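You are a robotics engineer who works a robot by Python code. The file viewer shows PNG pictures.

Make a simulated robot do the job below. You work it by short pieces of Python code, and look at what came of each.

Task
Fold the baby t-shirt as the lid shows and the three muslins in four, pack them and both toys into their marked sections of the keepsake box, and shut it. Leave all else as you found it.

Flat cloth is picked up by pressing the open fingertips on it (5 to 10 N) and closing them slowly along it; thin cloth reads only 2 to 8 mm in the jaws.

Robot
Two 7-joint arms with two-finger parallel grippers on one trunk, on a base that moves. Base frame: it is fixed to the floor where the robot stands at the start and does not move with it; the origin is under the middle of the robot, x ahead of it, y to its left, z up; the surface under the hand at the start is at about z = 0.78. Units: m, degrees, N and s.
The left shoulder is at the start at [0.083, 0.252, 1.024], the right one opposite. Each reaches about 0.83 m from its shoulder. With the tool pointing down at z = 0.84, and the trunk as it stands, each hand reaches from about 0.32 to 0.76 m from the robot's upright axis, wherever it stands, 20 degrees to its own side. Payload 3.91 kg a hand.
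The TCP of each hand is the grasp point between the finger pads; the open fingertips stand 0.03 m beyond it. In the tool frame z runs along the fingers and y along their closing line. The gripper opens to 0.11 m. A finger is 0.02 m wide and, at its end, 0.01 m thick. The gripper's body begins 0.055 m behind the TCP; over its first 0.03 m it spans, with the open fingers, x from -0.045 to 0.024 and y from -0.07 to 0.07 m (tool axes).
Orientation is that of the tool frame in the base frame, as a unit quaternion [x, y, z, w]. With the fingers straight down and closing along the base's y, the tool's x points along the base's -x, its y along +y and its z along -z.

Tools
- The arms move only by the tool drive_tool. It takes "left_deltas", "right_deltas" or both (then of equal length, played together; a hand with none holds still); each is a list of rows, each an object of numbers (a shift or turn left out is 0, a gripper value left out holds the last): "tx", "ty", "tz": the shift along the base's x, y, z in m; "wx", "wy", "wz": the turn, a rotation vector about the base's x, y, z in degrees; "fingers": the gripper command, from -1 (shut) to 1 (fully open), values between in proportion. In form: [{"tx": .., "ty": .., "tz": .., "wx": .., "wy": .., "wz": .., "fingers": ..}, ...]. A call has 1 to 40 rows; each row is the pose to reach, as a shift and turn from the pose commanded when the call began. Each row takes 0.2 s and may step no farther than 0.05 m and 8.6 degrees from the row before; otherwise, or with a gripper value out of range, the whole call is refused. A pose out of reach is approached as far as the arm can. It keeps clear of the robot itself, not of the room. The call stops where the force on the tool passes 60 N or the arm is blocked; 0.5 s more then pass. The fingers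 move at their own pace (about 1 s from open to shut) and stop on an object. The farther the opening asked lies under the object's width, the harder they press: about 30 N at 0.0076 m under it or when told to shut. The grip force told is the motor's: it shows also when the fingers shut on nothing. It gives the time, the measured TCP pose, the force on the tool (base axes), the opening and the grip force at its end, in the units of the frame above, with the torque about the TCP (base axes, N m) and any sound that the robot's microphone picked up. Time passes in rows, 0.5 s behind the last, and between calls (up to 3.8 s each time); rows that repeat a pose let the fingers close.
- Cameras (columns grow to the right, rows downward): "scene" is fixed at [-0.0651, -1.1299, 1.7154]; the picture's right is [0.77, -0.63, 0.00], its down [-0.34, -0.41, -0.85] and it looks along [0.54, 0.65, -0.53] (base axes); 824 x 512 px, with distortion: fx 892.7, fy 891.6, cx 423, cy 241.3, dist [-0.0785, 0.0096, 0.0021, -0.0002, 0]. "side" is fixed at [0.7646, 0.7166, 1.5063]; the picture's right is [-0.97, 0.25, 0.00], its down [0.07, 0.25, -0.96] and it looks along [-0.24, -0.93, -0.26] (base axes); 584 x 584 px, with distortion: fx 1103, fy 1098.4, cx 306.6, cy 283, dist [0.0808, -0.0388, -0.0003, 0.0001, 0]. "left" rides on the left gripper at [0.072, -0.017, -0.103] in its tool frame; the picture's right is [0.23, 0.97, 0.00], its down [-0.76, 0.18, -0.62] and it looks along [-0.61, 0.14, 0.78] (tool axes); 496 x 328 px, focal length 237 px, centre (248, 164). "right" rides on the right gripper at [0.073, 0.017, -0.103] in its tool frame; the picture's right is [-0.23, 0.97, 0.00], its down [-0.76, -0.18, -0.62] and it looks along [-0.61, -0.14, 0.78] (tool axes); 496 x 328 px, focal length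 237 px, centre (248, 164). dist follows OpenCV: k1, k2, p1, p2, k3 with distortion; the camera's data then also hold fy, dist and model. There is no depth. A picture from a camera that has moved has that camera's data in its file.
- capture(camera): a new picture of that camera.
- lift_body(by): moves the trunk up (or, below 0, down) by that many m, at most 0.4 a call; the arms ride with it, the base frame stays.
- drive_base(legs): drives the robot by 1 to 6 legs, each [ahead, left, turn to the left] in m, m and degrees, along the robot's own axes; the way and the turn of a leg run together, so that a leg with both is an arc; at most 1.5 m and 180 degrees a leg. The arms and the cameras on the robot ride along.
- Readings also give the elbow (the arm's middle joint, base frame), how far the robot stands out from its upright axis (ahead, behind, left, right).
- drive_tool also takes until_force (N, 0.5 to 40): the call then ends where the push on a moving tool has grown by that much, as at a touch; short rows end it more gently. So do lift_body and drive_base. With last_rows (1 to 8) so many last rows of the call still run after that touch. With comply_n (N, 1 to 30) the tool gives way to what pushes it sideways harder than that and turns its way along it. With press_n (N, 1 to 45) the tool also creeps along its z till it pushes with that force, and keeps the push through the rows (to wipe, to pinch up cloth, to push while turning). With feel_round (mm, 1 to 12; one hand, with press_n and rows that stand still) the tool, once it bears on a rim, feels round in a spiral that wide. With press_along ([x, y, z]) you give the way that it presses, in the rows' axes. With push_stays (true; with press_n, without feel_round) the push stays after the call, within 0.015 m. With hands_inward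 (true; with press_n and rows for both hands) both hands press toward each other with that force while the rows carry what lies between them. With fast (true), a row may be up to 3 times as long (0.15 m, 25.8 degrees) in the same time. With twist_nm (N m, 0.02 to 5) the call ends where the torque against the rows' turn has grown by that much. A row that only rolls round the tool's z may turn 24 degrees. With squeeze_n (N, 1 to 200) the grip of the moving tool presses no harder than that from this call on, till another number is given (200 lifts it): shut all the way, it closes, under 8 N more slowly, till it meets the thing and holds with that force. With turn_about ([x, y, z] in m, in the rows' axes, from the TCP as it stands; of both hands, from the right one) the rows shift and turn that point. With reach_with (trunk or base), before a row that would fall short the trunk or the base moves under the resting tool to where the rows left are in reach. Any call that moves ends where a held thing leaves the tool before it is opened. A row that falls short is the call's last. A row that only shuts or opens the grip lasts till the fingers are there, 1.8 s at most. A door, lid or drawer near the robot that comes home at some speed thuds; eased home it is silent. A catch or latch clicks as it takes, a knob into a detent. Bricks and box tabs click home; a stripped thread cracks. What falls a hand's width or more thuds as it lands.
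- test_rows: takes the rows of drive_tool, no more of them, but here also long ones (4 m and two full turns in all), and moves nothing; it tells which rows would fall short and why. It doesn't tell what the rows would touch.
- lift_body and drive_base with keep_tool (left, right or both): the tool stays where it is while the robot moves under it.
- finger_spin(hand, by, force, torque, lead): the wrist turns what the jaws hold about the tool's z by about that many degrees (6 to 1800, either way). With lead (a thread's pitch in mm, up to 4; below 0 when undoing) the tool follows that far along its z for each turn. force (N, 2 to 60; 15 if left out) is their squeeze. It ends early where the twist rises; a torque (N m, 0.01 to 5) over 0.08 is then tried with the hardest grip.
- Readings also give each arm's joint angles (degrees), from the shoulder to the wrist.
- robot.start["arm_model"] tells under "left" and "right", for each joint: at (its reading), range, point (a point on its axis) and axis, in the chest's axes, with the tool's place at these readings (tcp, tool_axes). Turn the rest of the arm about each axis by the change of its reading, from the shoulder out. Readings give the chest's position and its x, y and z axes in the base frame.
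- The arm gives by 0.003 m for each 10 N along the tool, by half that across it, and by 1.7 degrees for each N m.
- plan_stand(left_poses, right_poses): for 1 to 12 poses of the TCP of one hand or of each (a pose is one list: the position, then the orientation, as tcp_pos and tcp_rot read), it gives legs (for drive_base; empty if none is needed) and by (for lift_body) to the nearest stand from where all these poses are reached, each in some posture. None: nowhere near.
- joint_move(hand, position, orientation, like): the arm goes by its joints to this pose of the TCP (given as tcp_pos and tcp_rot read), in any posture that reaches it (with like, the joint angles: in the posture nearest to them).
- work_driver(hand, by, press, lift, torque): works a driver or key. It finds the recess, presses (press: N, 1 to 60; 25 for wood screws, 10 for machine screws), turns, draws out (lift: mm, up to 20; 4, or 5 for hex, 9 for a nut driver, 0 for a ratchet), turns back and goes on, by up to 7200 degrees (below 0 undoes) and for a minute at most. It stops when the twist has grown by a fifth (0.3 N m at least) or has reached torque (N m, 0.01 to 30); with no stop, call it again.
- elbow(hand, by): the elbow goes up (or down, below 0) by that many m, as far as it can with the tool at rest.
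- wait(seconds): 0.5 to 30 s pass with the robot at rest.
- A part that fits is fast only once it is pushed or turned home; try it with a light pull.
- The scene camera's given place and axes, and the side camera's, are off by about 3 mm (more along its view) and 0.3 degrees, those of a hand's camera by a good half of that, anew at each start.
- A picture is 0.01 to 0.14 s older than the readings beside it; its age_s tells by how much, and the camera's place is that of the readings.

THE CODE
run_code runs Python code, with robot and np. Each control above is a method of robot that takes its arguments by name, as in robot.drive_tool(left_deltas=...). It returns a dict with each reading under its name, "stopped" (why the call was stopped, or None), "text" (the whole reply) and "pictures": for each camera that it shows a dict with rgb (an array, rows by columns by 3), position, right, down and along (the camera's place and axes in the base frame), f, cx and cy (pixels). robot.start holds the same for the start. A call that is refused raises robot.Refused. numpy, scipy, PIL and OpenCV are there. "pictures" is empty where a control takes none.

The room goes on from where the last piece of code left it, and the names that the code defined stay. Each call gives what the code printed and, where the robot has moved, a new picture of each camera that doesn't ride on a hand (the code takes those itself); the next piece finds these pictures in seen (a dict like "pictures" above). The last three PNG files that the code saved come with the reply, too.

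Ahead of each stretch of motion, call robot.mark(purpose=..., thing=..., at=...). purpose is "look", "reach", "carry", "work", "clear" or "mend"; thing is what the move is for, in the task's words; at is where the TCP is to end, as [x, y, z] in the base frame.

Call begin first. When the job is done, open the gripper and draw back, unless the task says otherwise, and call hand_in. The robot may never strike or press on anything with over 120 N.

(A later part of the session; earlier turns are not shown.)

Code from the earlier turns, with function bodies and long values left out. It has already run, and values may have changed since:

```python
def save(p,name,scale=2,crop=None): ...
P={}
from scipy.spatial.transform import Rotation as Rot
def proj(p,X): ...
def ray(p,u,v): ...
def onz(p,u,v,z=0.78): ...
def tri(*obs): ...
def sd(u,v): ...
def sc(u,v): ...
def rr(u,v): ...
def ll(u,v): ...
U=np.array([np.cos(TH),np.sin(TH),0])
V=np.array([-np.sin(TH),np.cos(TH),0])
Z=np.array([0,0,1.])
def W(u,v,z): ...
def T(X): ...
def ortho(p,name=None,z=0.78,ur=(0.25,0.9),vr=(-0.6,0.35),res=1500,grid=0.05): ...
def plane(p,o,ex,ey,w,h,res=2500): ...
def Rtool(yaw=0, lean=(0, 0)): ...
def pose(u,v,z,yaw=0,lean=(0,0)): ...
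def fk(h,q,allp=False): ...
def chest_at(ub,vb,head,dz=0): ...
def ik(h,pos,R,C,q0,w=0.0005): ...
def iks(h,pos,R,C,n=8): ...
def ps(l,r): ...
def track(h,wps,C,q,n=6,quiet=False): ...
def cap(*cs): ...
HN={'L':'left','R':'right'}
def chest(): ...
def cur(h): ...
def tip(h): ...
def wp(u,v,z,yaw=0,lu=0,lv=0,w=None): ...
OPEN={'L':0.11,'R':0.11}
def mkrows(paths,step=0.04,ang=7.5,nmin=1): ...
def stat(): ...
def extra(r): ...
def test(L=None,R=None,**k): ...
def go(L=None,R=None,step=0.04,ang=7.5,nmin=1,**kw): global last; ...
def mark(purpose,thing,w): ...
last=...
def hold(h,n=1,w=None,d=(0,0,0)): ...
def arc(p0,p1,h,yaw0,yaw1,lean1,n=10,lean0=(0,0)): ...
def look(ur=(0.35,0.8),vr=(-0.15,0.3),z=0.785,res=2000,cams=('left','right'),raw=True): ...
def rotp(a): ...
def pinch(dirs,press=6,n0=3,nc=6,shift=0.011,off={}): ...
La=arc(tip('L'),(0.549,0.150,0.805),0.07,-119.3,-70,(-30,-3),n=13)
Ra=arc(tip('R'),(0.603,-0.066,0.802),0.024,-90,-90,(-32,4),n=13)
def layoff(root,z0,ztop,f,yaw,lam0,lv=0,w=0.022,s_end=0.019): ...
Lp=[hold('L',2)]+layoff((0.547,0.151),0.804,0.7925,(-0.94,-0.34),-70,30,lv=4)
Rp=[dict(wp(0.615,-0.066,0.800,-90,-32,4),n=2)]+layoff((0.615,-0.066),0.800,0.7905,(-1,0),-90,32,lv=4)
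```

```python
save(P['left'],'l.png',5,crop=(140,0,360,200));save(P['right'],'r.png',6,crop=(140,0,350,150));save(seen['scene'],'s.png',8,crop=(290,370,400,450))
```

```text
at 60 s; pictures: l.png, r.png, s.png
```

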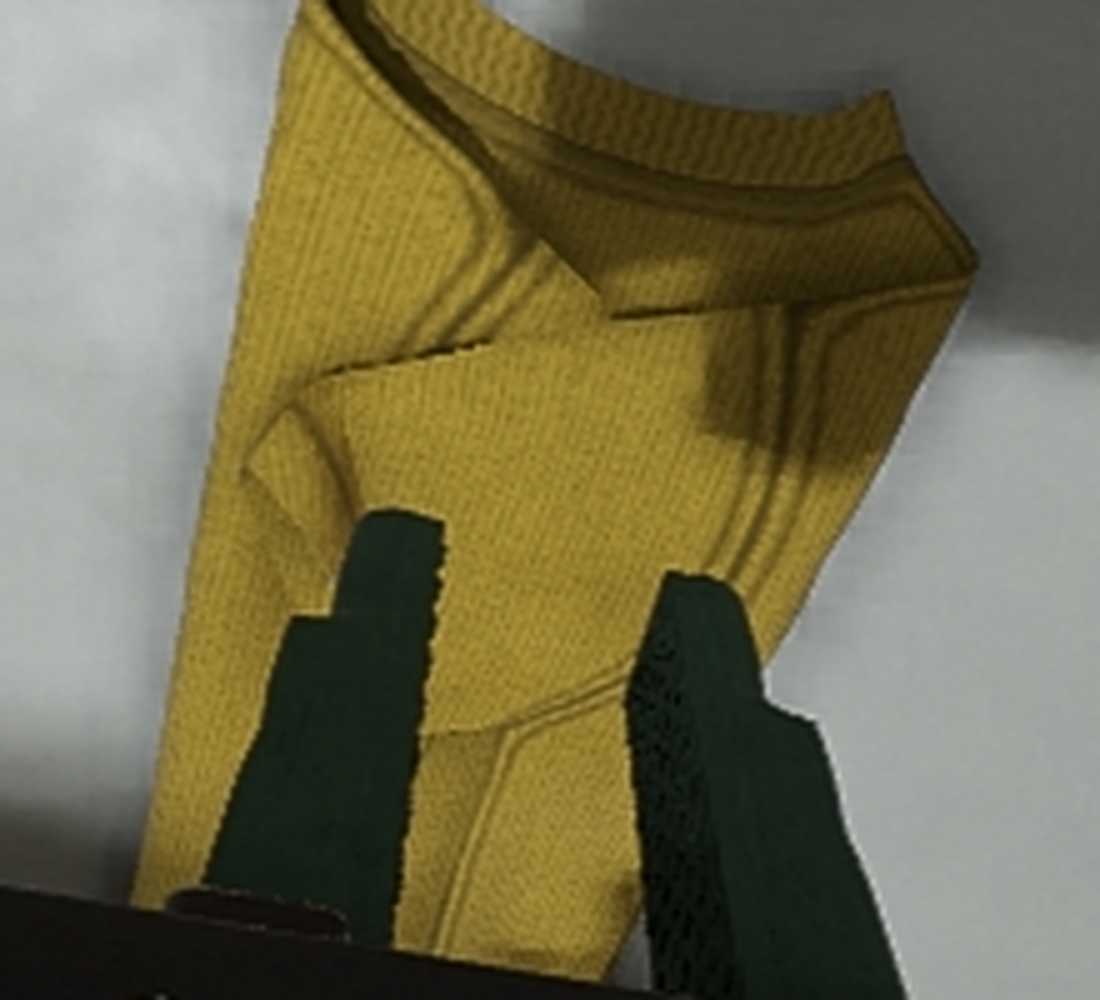

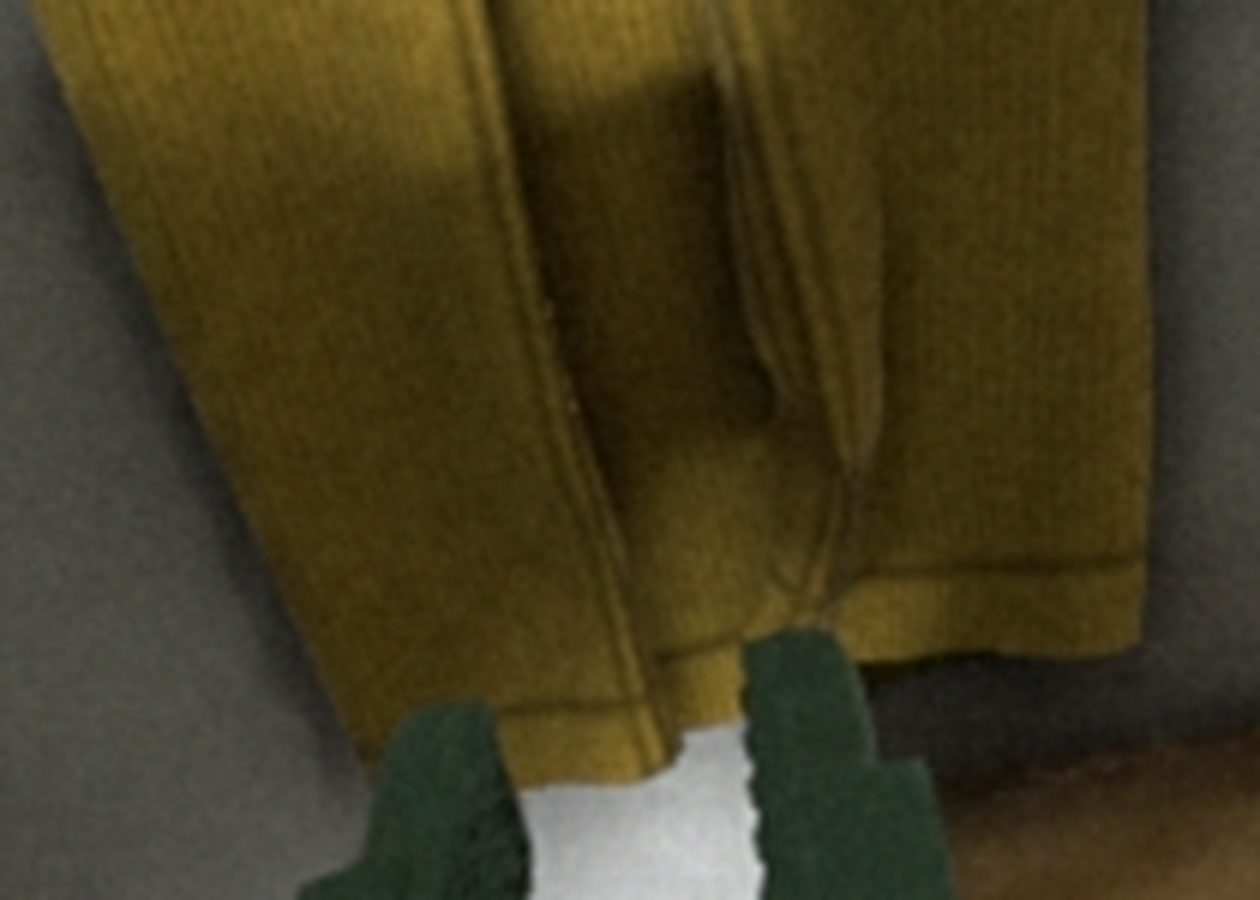

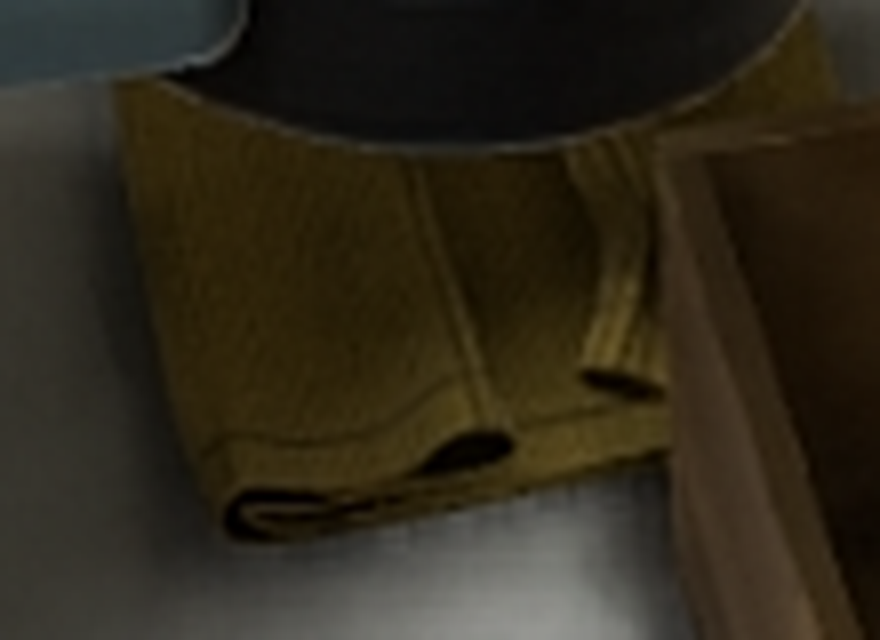

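```python
Lp=[wp(0.594,0.152,0.815,-90,w=0.006),dict(wp(0.594,0.152,0.7912,-90),n=3),dict(wp(0.619,0.152,0.7908,-90),n=4),dict(wp(0.619,0.152,0.815,-90),n=1),wp(0.57,0.165,0.89,-85,w=0.026)]
Rp=[wp(0.601,-0.05,0.82,-90,w=0.006),dict(wp(0.599,-0.05,0.7898,-90),n=3),dict(wp(0.616,-0.05,0.7898,-90),n=4),dict(wp(0.616,-0.05,0.815,-90),n=1),wp(0.565,-0.05,0.89,-90,w=0.026)]
mark('work','baby t-shirt',Lp[2])
go(L=Lp,R=Rp)
look(ur=(0.42,0.72),res=2200,z=0.788)
```

```text
t 63.2 stopped None
L tip [0.57   0.165  0.8901] w 0.0255 F [ 0.3 -0.5  0. ] q [113.6, 52.9, -109.7, 114.8, 84.9, -73.8, -22.5] el [0.41 0.41 1.2 ]
R tip [ 0.5653 -0.0498  0.8899] w 0.0255 F [-0.1 -0.2  0.1] q [106.5, 6.7, -100.4, 92.7, -94.5, 79.2, -3.5] el [ 0.52 -0.35  1.17]
  >> left joints allow a turn about the tool's z of: [150.0, -190.0]
  >> right joints allow a turn about the tool's z of: [190.0, -160.0]
at 63 s; pictures: scene, side, raw.png, ort.png
```

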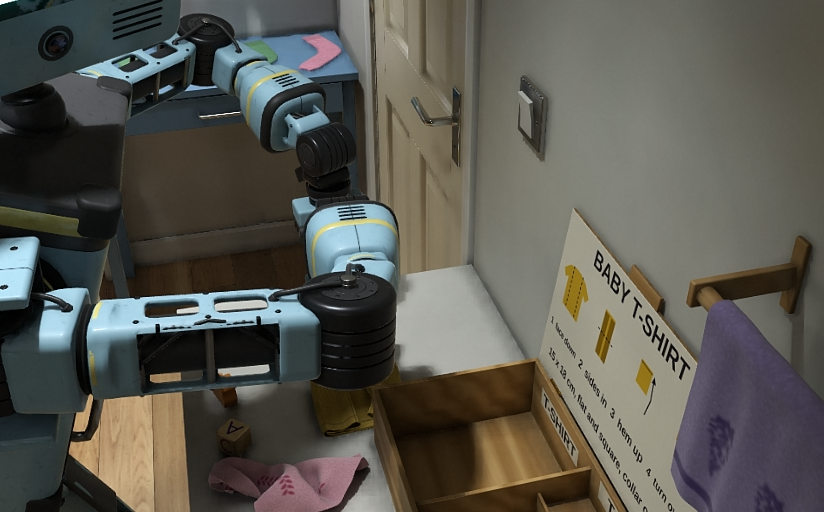

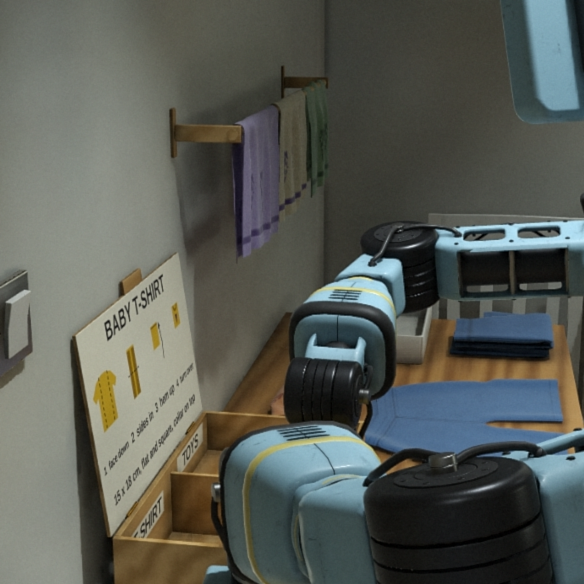

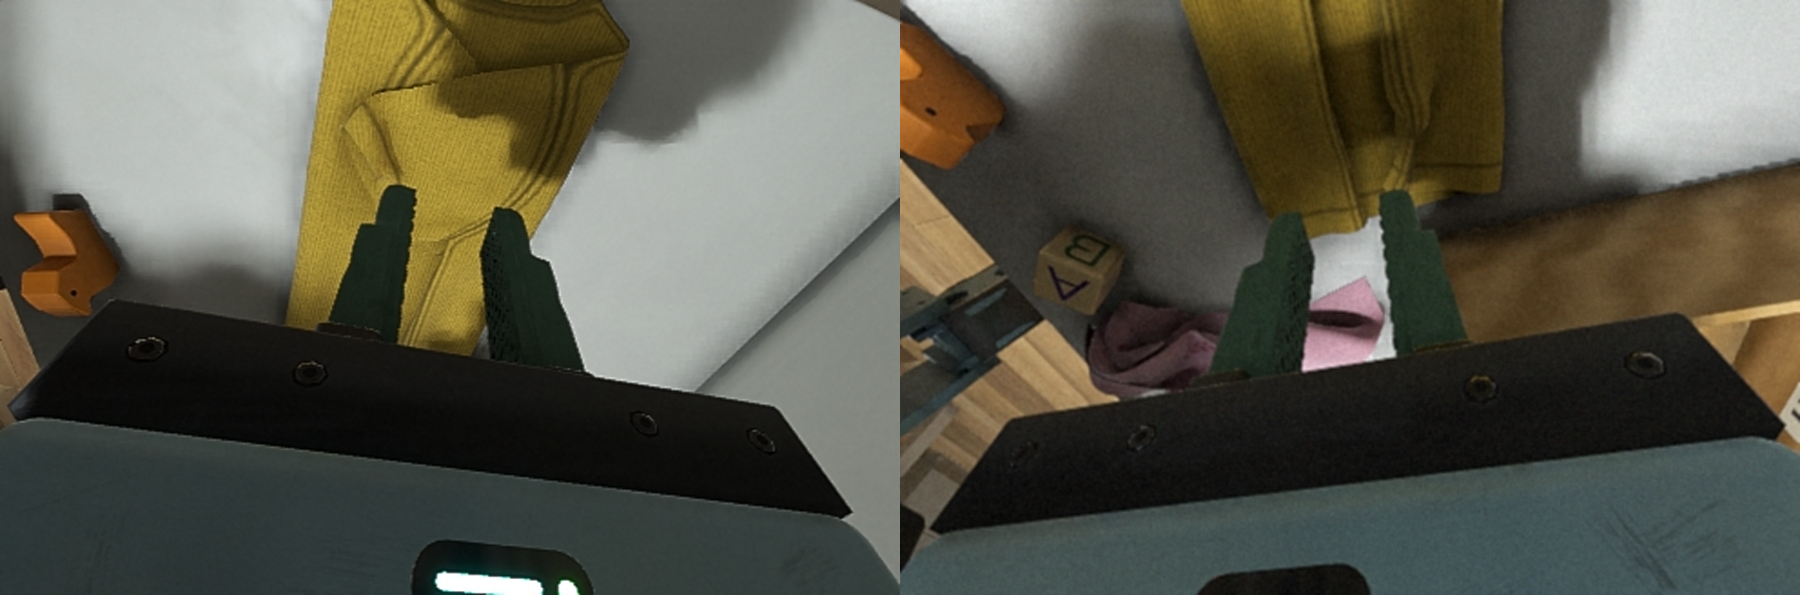

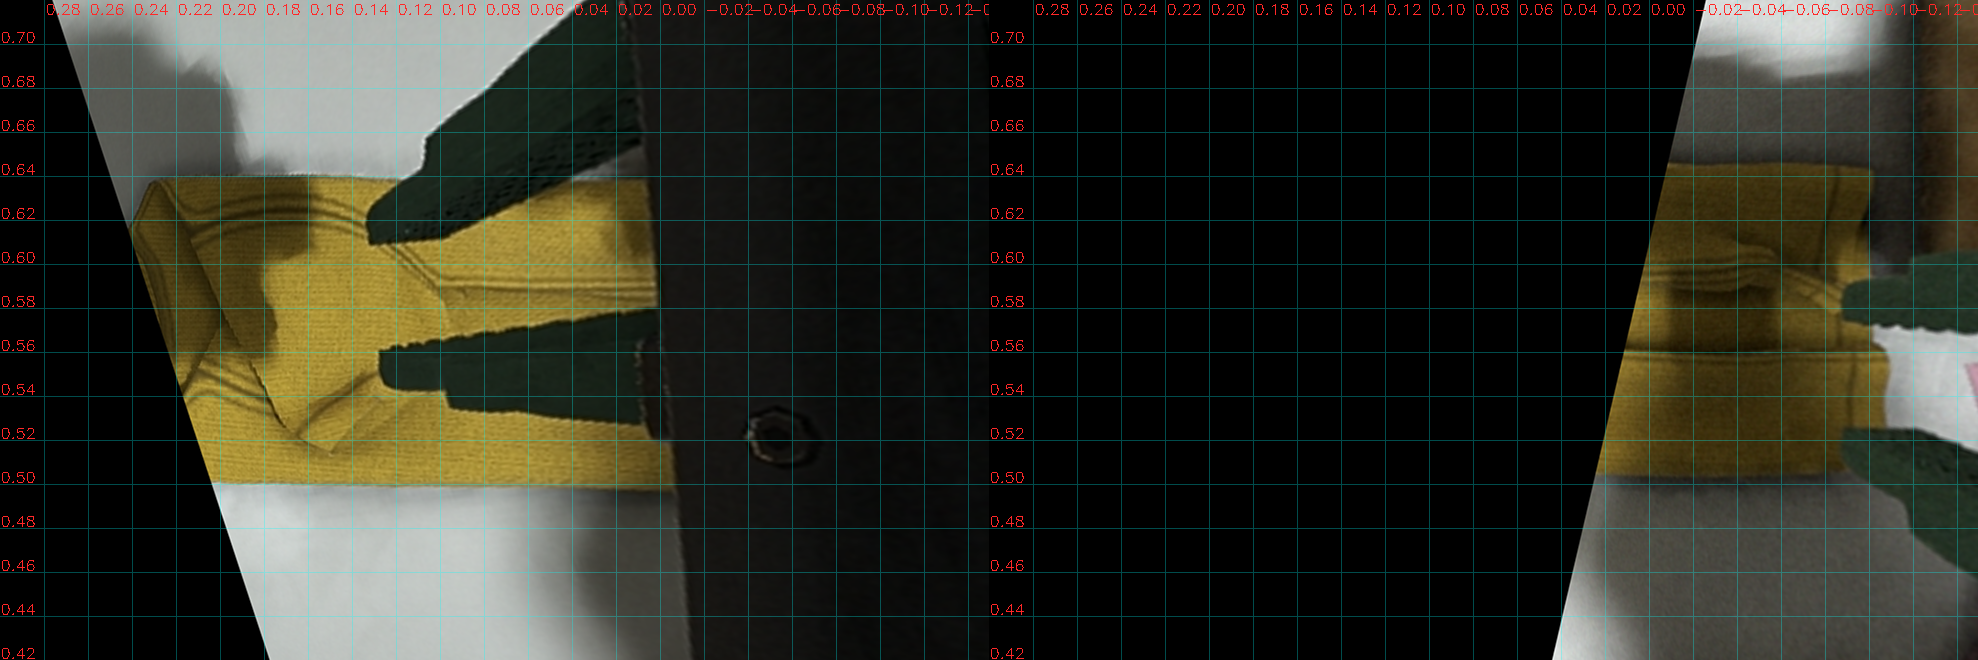

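```python
def wp2(u,v,z,yaw,l1,l2,w=None):
    # lean l1=(du,dv) first, then l2=(du,dv)
    l=l2[0]*U+l2[1]*V
    return dict(p=W(u,v,z),R=Rot.from_rotvec(np.radians(np.cross(Z,l)))*Rtool(yaw,l1),w=w)
Lh=wp(0.566,-0.075,0.822,0,-30,0,w=0.027)
Lp=[wp(0.56,0.12,0.89,-60,-6,0),wp(0.55,-0.03,0.87,-15,-24,0),Lh]
Rp=[wp(0.51,-0.2,0.95,-65),wp(0.45,-0.42,0.97,-20,0,0,w=0.04),wp(0.44,-0.5,0.96,0,0,0,w=0.04)]
test(L=Lp,R=Rp)
mark('reach','baby t-shirt',Lh)
go(L=Lp,R=Rp)
look(ur=(0.42,0.72),res=2200,z=0.786,cams=('left','scene'))
```

```text
15 rows: every row is in reach
t 66.6 stopped None
L tip [ 0.5664 -0.0745  0.8213] w 0.0255 F [0.  0.1 0.3] q [91.6, 15.1, -105.5, 112.2, 36.3, -86.4, 105.7] el [0.49 0.22 1.08]
R tip [ 0.4405 -0.5     0.96  ] w 0.0383 F [0.3 0.3 0.1] q [116.7, 94.6, -99.7, 134.3, -92.5, 88.2, -140.3] el [ 0.18 -0.67  1.19]
  >> left joints allow a turn about the tool's z of: [180.0, -130.0]
  >> right joints allow a turn about the tool's z of: [310.0, -30.0]
at 67 s; pictures: scene, side, raw.png, ort.png
```

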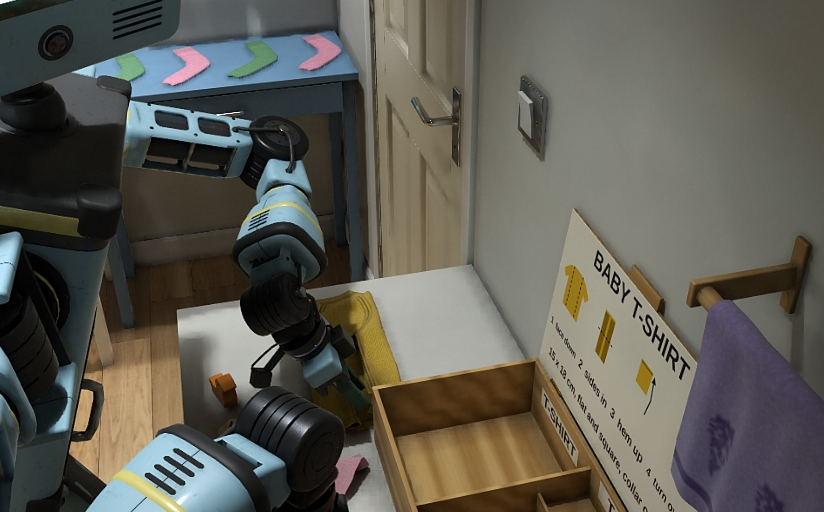

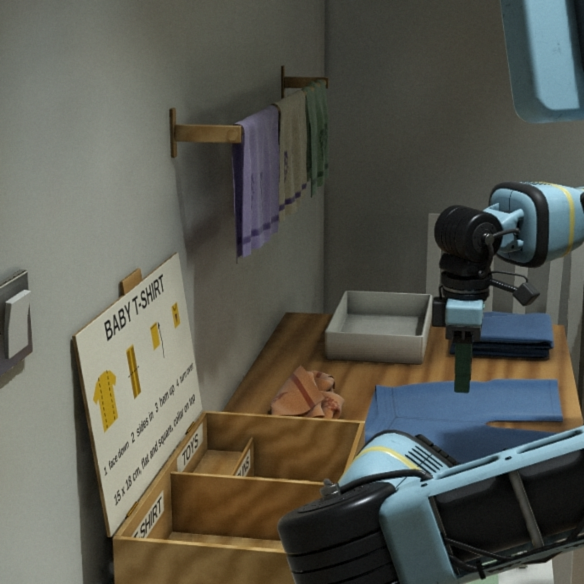

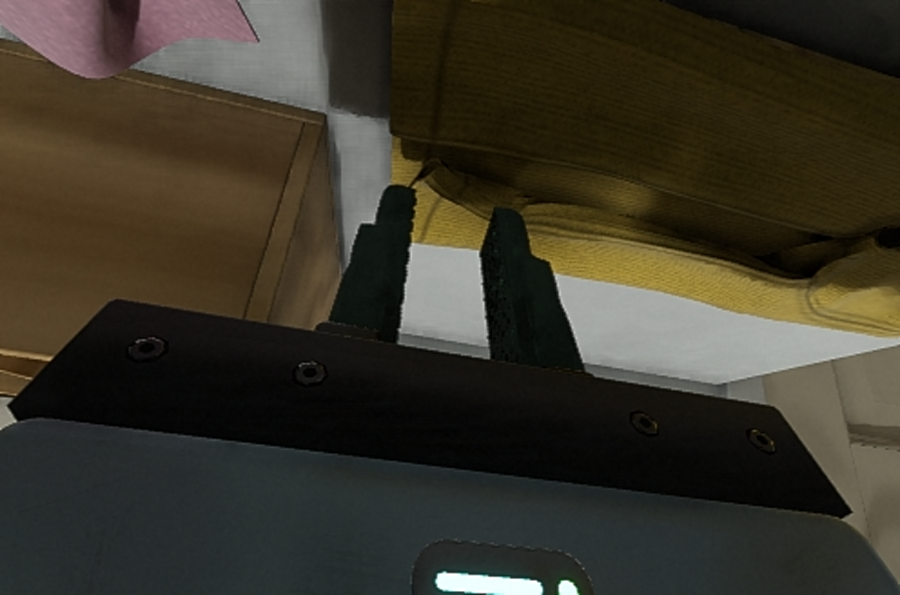

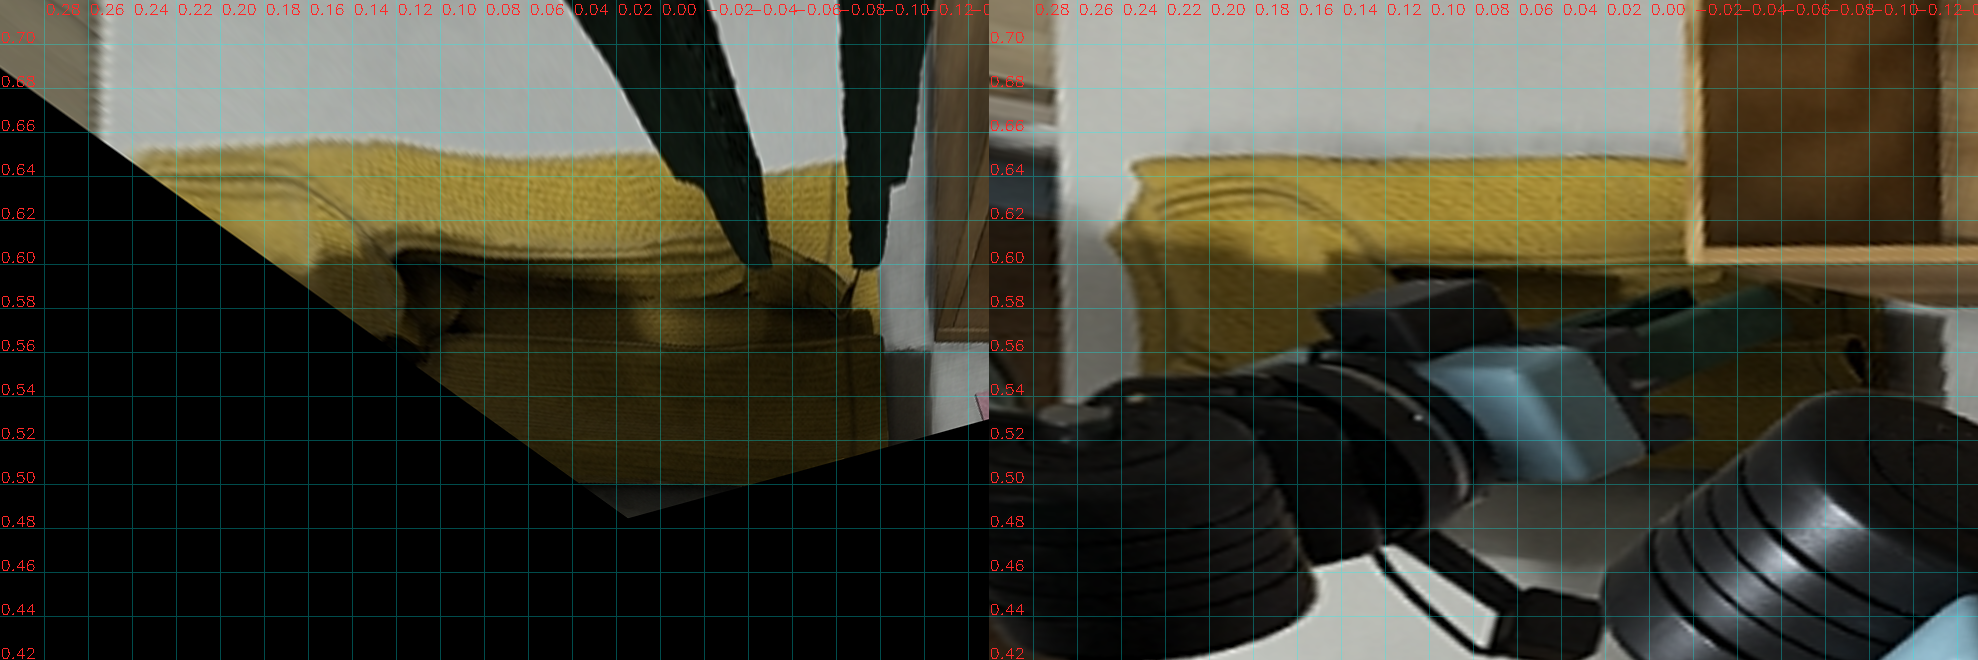

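```python
def pinch(dirs,press=7,n0=4,nc=6,shift=0.011,off={},**k):
    kw={}
    for h,d in dirs.items():
        d=np.array([0,0] if d is None else d,float)*shift;w0=OPEN[h];o=np.array(off.get(h,(0,0)),float)
        p=[hold(h,1,None,(o[0],o[1],0)),hold(h,n0-1,None,(o[0],o[1],0))]
        for i in range(1,nc+3):
            s=min(1,i/nc);ww=w0*(1-np.clip((i-1)/nc,0,1))
            p.append(hold(h,1,ww,(o[0]+d[0]*s,o[1]+d[1]*s,0)))
        kw[h]=p
    return go(**kw,press_n=press,press_along=[0,0,-1],**k)
go(L=[dict(wp(0.576,-0.0765,0.792,0,-30,0,w=0.030),n=3)])
mark('work','baby t-shirt',wp(0.576,-0.065,0.787,0,-30,0))
pinch({'L':(0,1)},press=8,shift=0.012)
look(ur=(0.42,0.72),res=2200,z=0.786,cams=('left','scene'))
```

```text
t 67.6 stopped None
L tip [ 0.5762 -0.0763  0.792 ] w 0.0286 F [ 0.6 -0.1  0.3] q [88.7, 14.4, -106.9, 107.4, 32.9, -83.0, 104.9] el [0.49 0.22 1.07]
R tip [ 0.4408 -0.5001  0.9604] w 0.0383 F [ 0.1 -0.   0.5] q [116.7, 94.5, -99.6, 134.3, -92.6, 88.3, -140.1] el [ 0.19 -0.67  1.19]
  >> left joints allow a turn about the tool's z of: [310.0, -130.0]
t 70.7 stopped None
L tip [ 0.5758 -0.0665  0.788 ] w 0.0042 F [ 0.4 -1.7  7.5] q [88.0, 16.5, -107.2, 108.6, 30.8, -82.0, 105.1] el [0.48 0.23 1.06]
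R tip [ 0.4403 -0.5003  0.9604] w 0.0383 F [ 0.1 -0.   0.5] q [116.7, 94.5, -99.7, 134.3, -92.6, 88.3, -140.1] el [ 0.19 -0.67  1.19]
  >> left_mean force: [-0.26, -1.68, 8.45]
  >> right_mean force: [0.09, -0.02, 0.37]
  >> left joints allow a turn about the tool's z of: [310.0, -140.0]
at 71 s; pictures: scene, side, raw.png, ort.png
```

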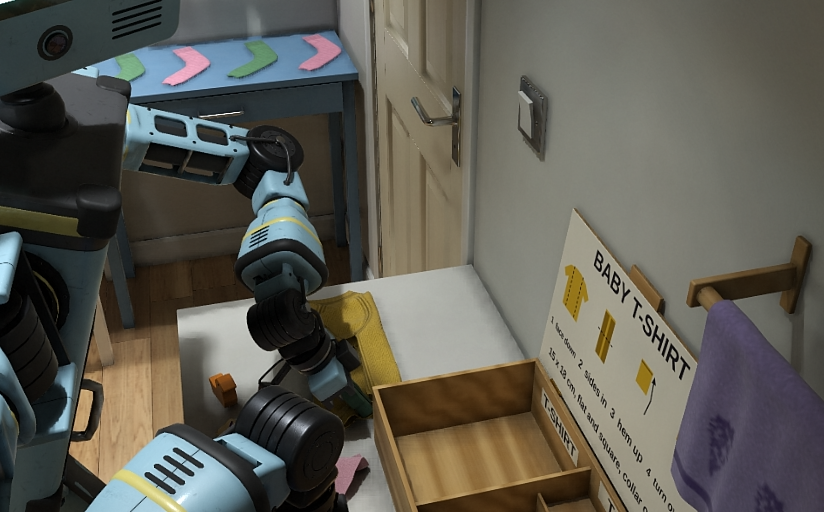

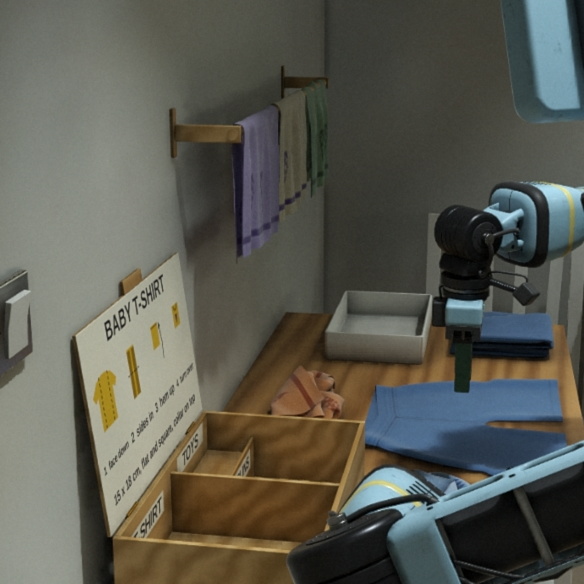

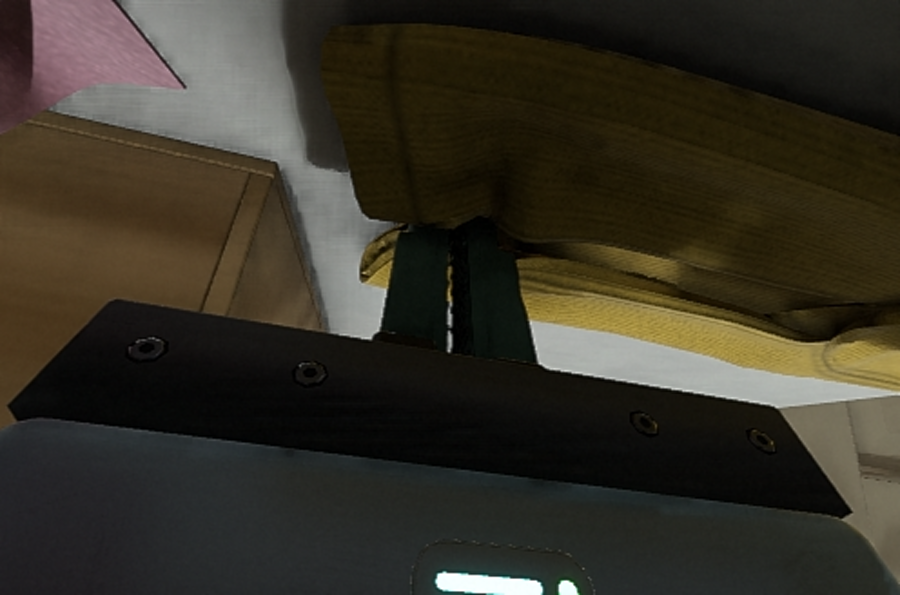

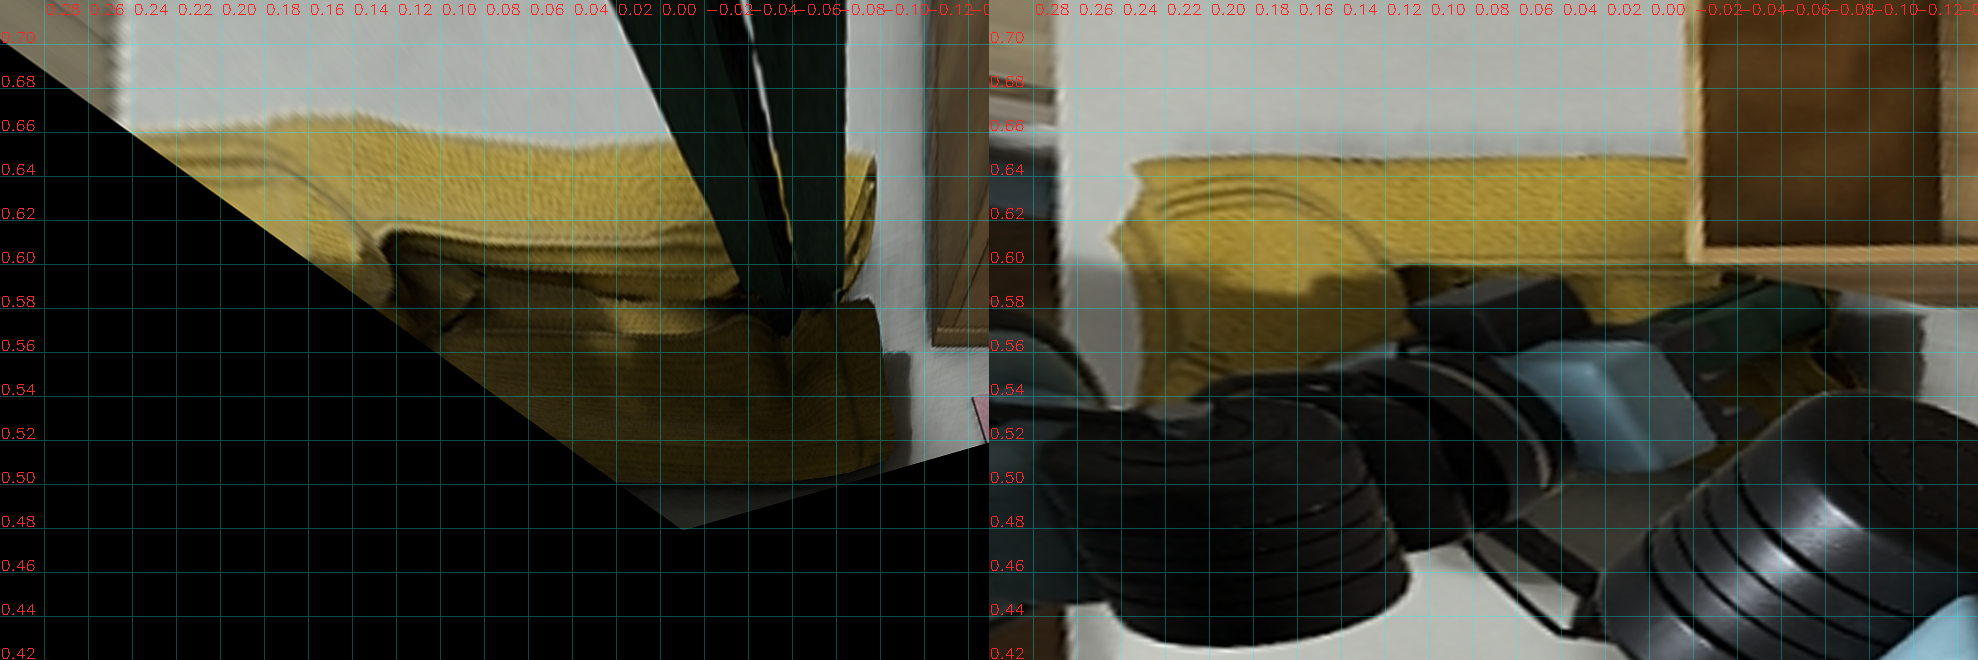

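```python
_cur=cur
def cur(h):
    p,R=_cur(h);fz=last[HN[h]+'_ft_force'][2]
    if fz>3.5: p=p-np.array([0,0,0.00038*fz])   # commanded pose lies below the read one while pressing
    return p,R
def hemarc(t):
    s=(1-np.cos(np.pi*t))/2
    return wp2(0.576,-0.0665+s*(0.203+0.0665),0.788+t*0.026+0.108*np.sin(np.pi*t),0,(-30,0),(0,34*t))
mark('work','baby t-shirt',hemarc(1))
go(L=[hemarc(t) for t in np.arange(1,10)/16])
look(ur=(0.42,0.72),res=2200,z=0.786,cams=('left',));save(seen['scene'],'s.png',1)
cap('scene');save(P['scene'],'s.png',4,crop=(220,200,460,440))
```

```text
t 73.0 stopped None
L tip [0.5761 0.0959 0.9082] w 0.0037 F [ 0.5 -0.3  0.2] q [95.5, 61.3, -96.7, 134.7, 42.9, -59.4, 90.6] el [0.36 0.44 1.15]
R tip [ 0.4407 -0.5002  0.9605] w 0.0383 F [ 0.4 -0.1  0. ] q [116.7, 94.5, -99.7, 134.3, -92.6, 88.3, -140.1] el [ 0.19 -0.67  1.19]
  >> left joints allow a turn about the tool's z of: [290.0, -90.0]
at 73 s; pictures: scene, side, raw.png, ort.png, s.png
```

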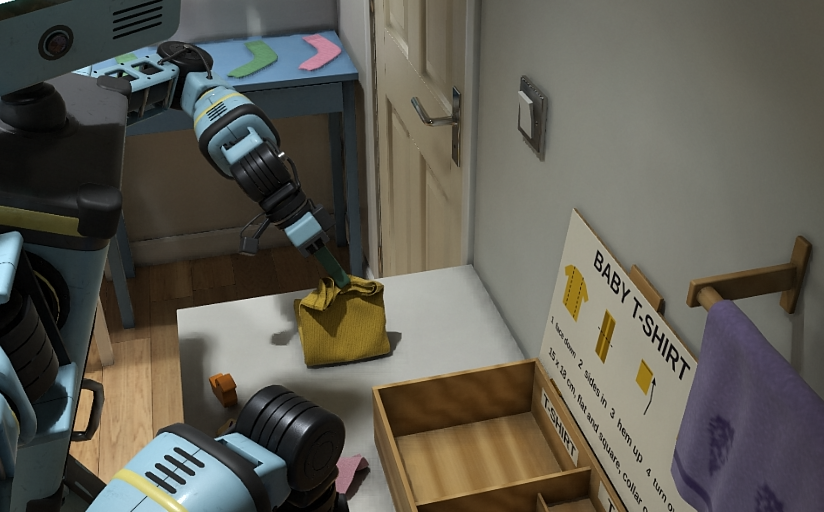

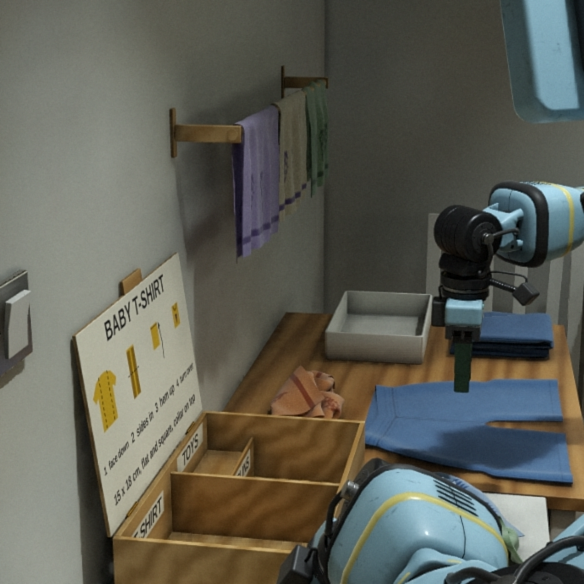

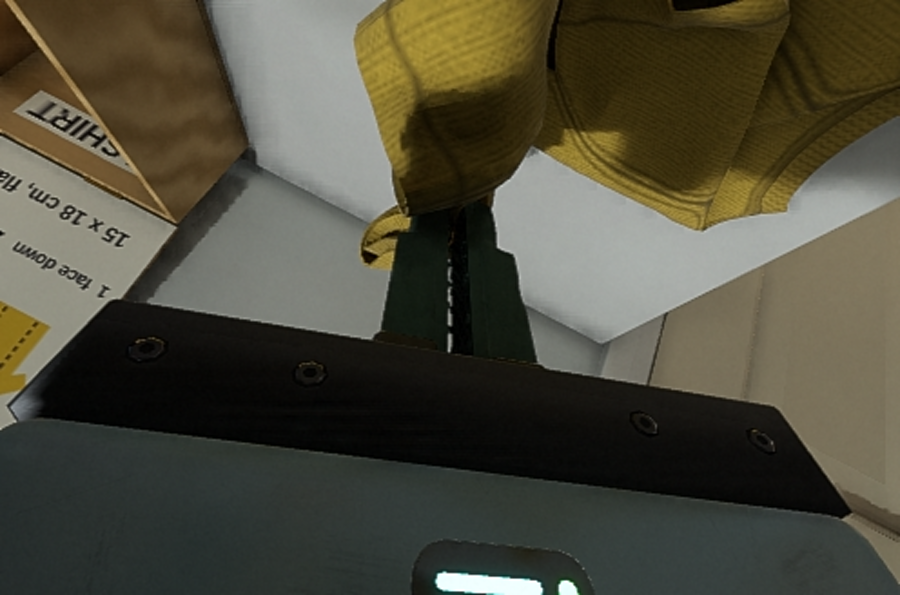

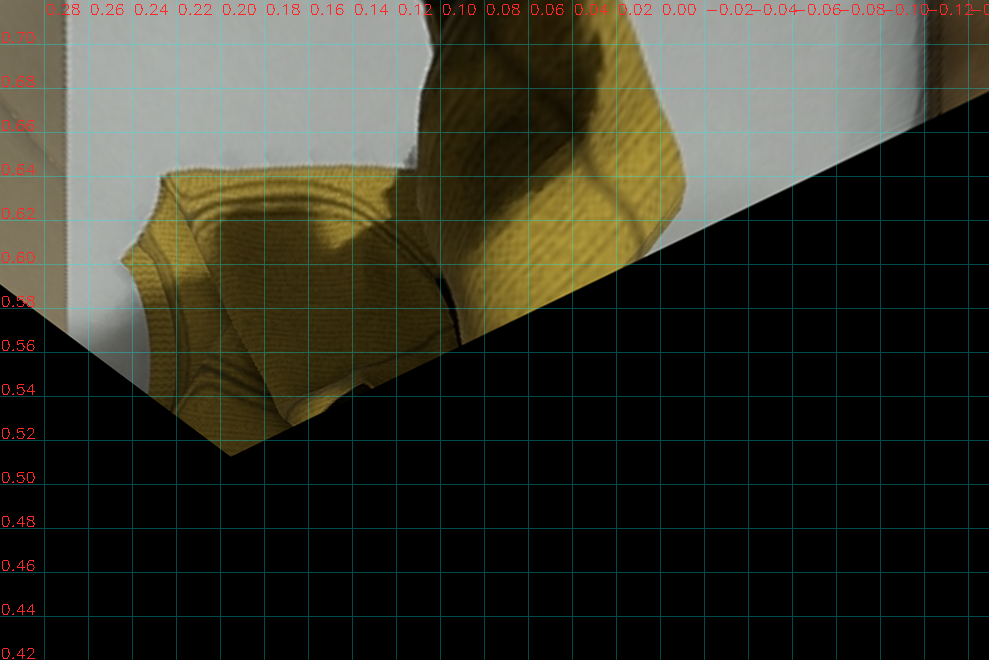

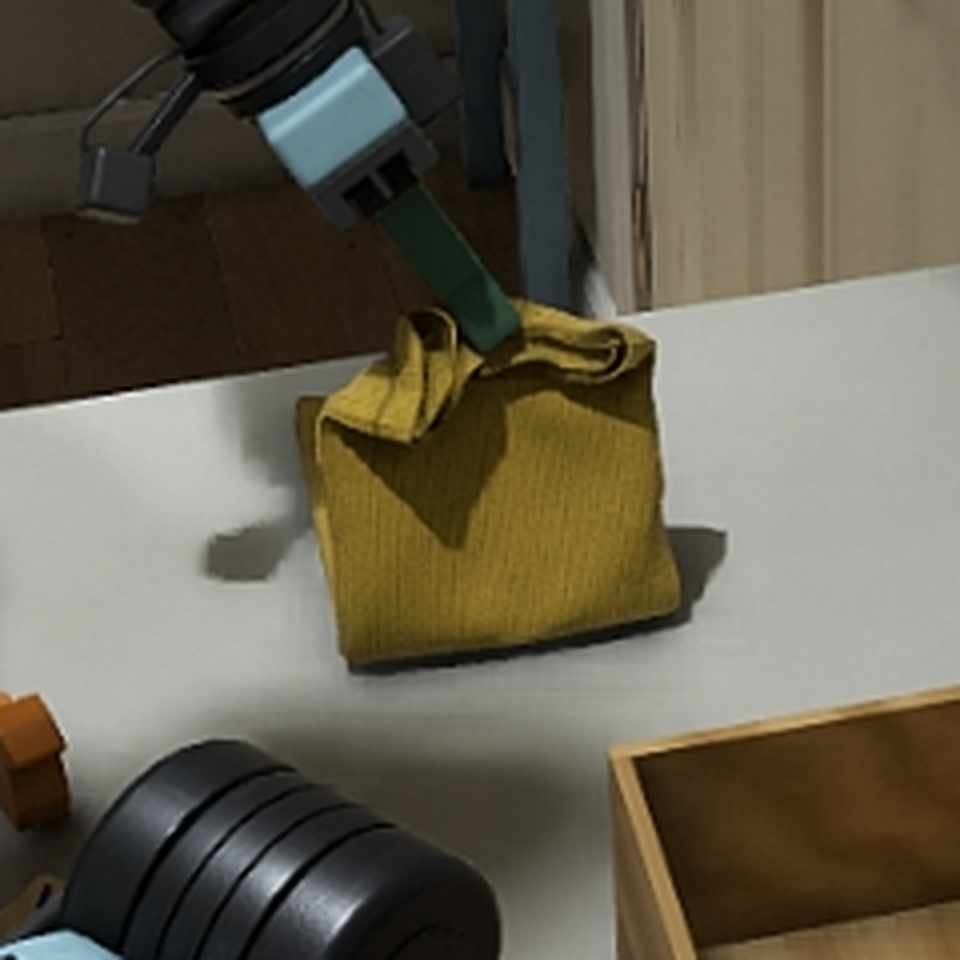

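```python
def hemarc2(t):
    s=(1-np.cos(np.pi*t))/2;k=(t-9/16)/(7/16)
    return wp2(0.575,-0.0665+s*(0.203+0.0665),0.788+t*0.028+0.108*np.sin(np.pi*t),0,(-30,0),(0,19.1+k*(55-19.1)))
Lp=[hemarc2(t) for t in np.arange(10,17)/16]
test(L=Lp)
go(L=Lp)
def sview(crop=(220,230,460,440),s=4): cap('scene');save(P['scene'],'s.png',s,crop=crop)
look(ur=(0.42,0.72),vr=(-0.05,0.33),res=2200,z=0.79,cams=('left','scene'));sview()
```

```text
7 rows: every row is in reach
t 75.8 stopped None
L tip [0.5752 0.2039 0.8158] w 0.0033 F [ 0.1 -0.   0.3] q [48.1, 76.0, -69.0, 105.6, 161.2, -16.8, -37.6] el [0.25 0.48 1.1 ]
R tip [ 0.4408 -0.5001  0.9605] w 0.0383 F [0.  0.2 0.4] q [116.8, 94.5, -99.5, 134.4, -92.5, 88.4, -140.1] el [ 0.19 -0.67  1.19]
  >> left joints allow a turn about the tool's z of: [170.0, -210.0]
at 76 s; pictures: scene, side, raw.png, ort.png, s.png
```

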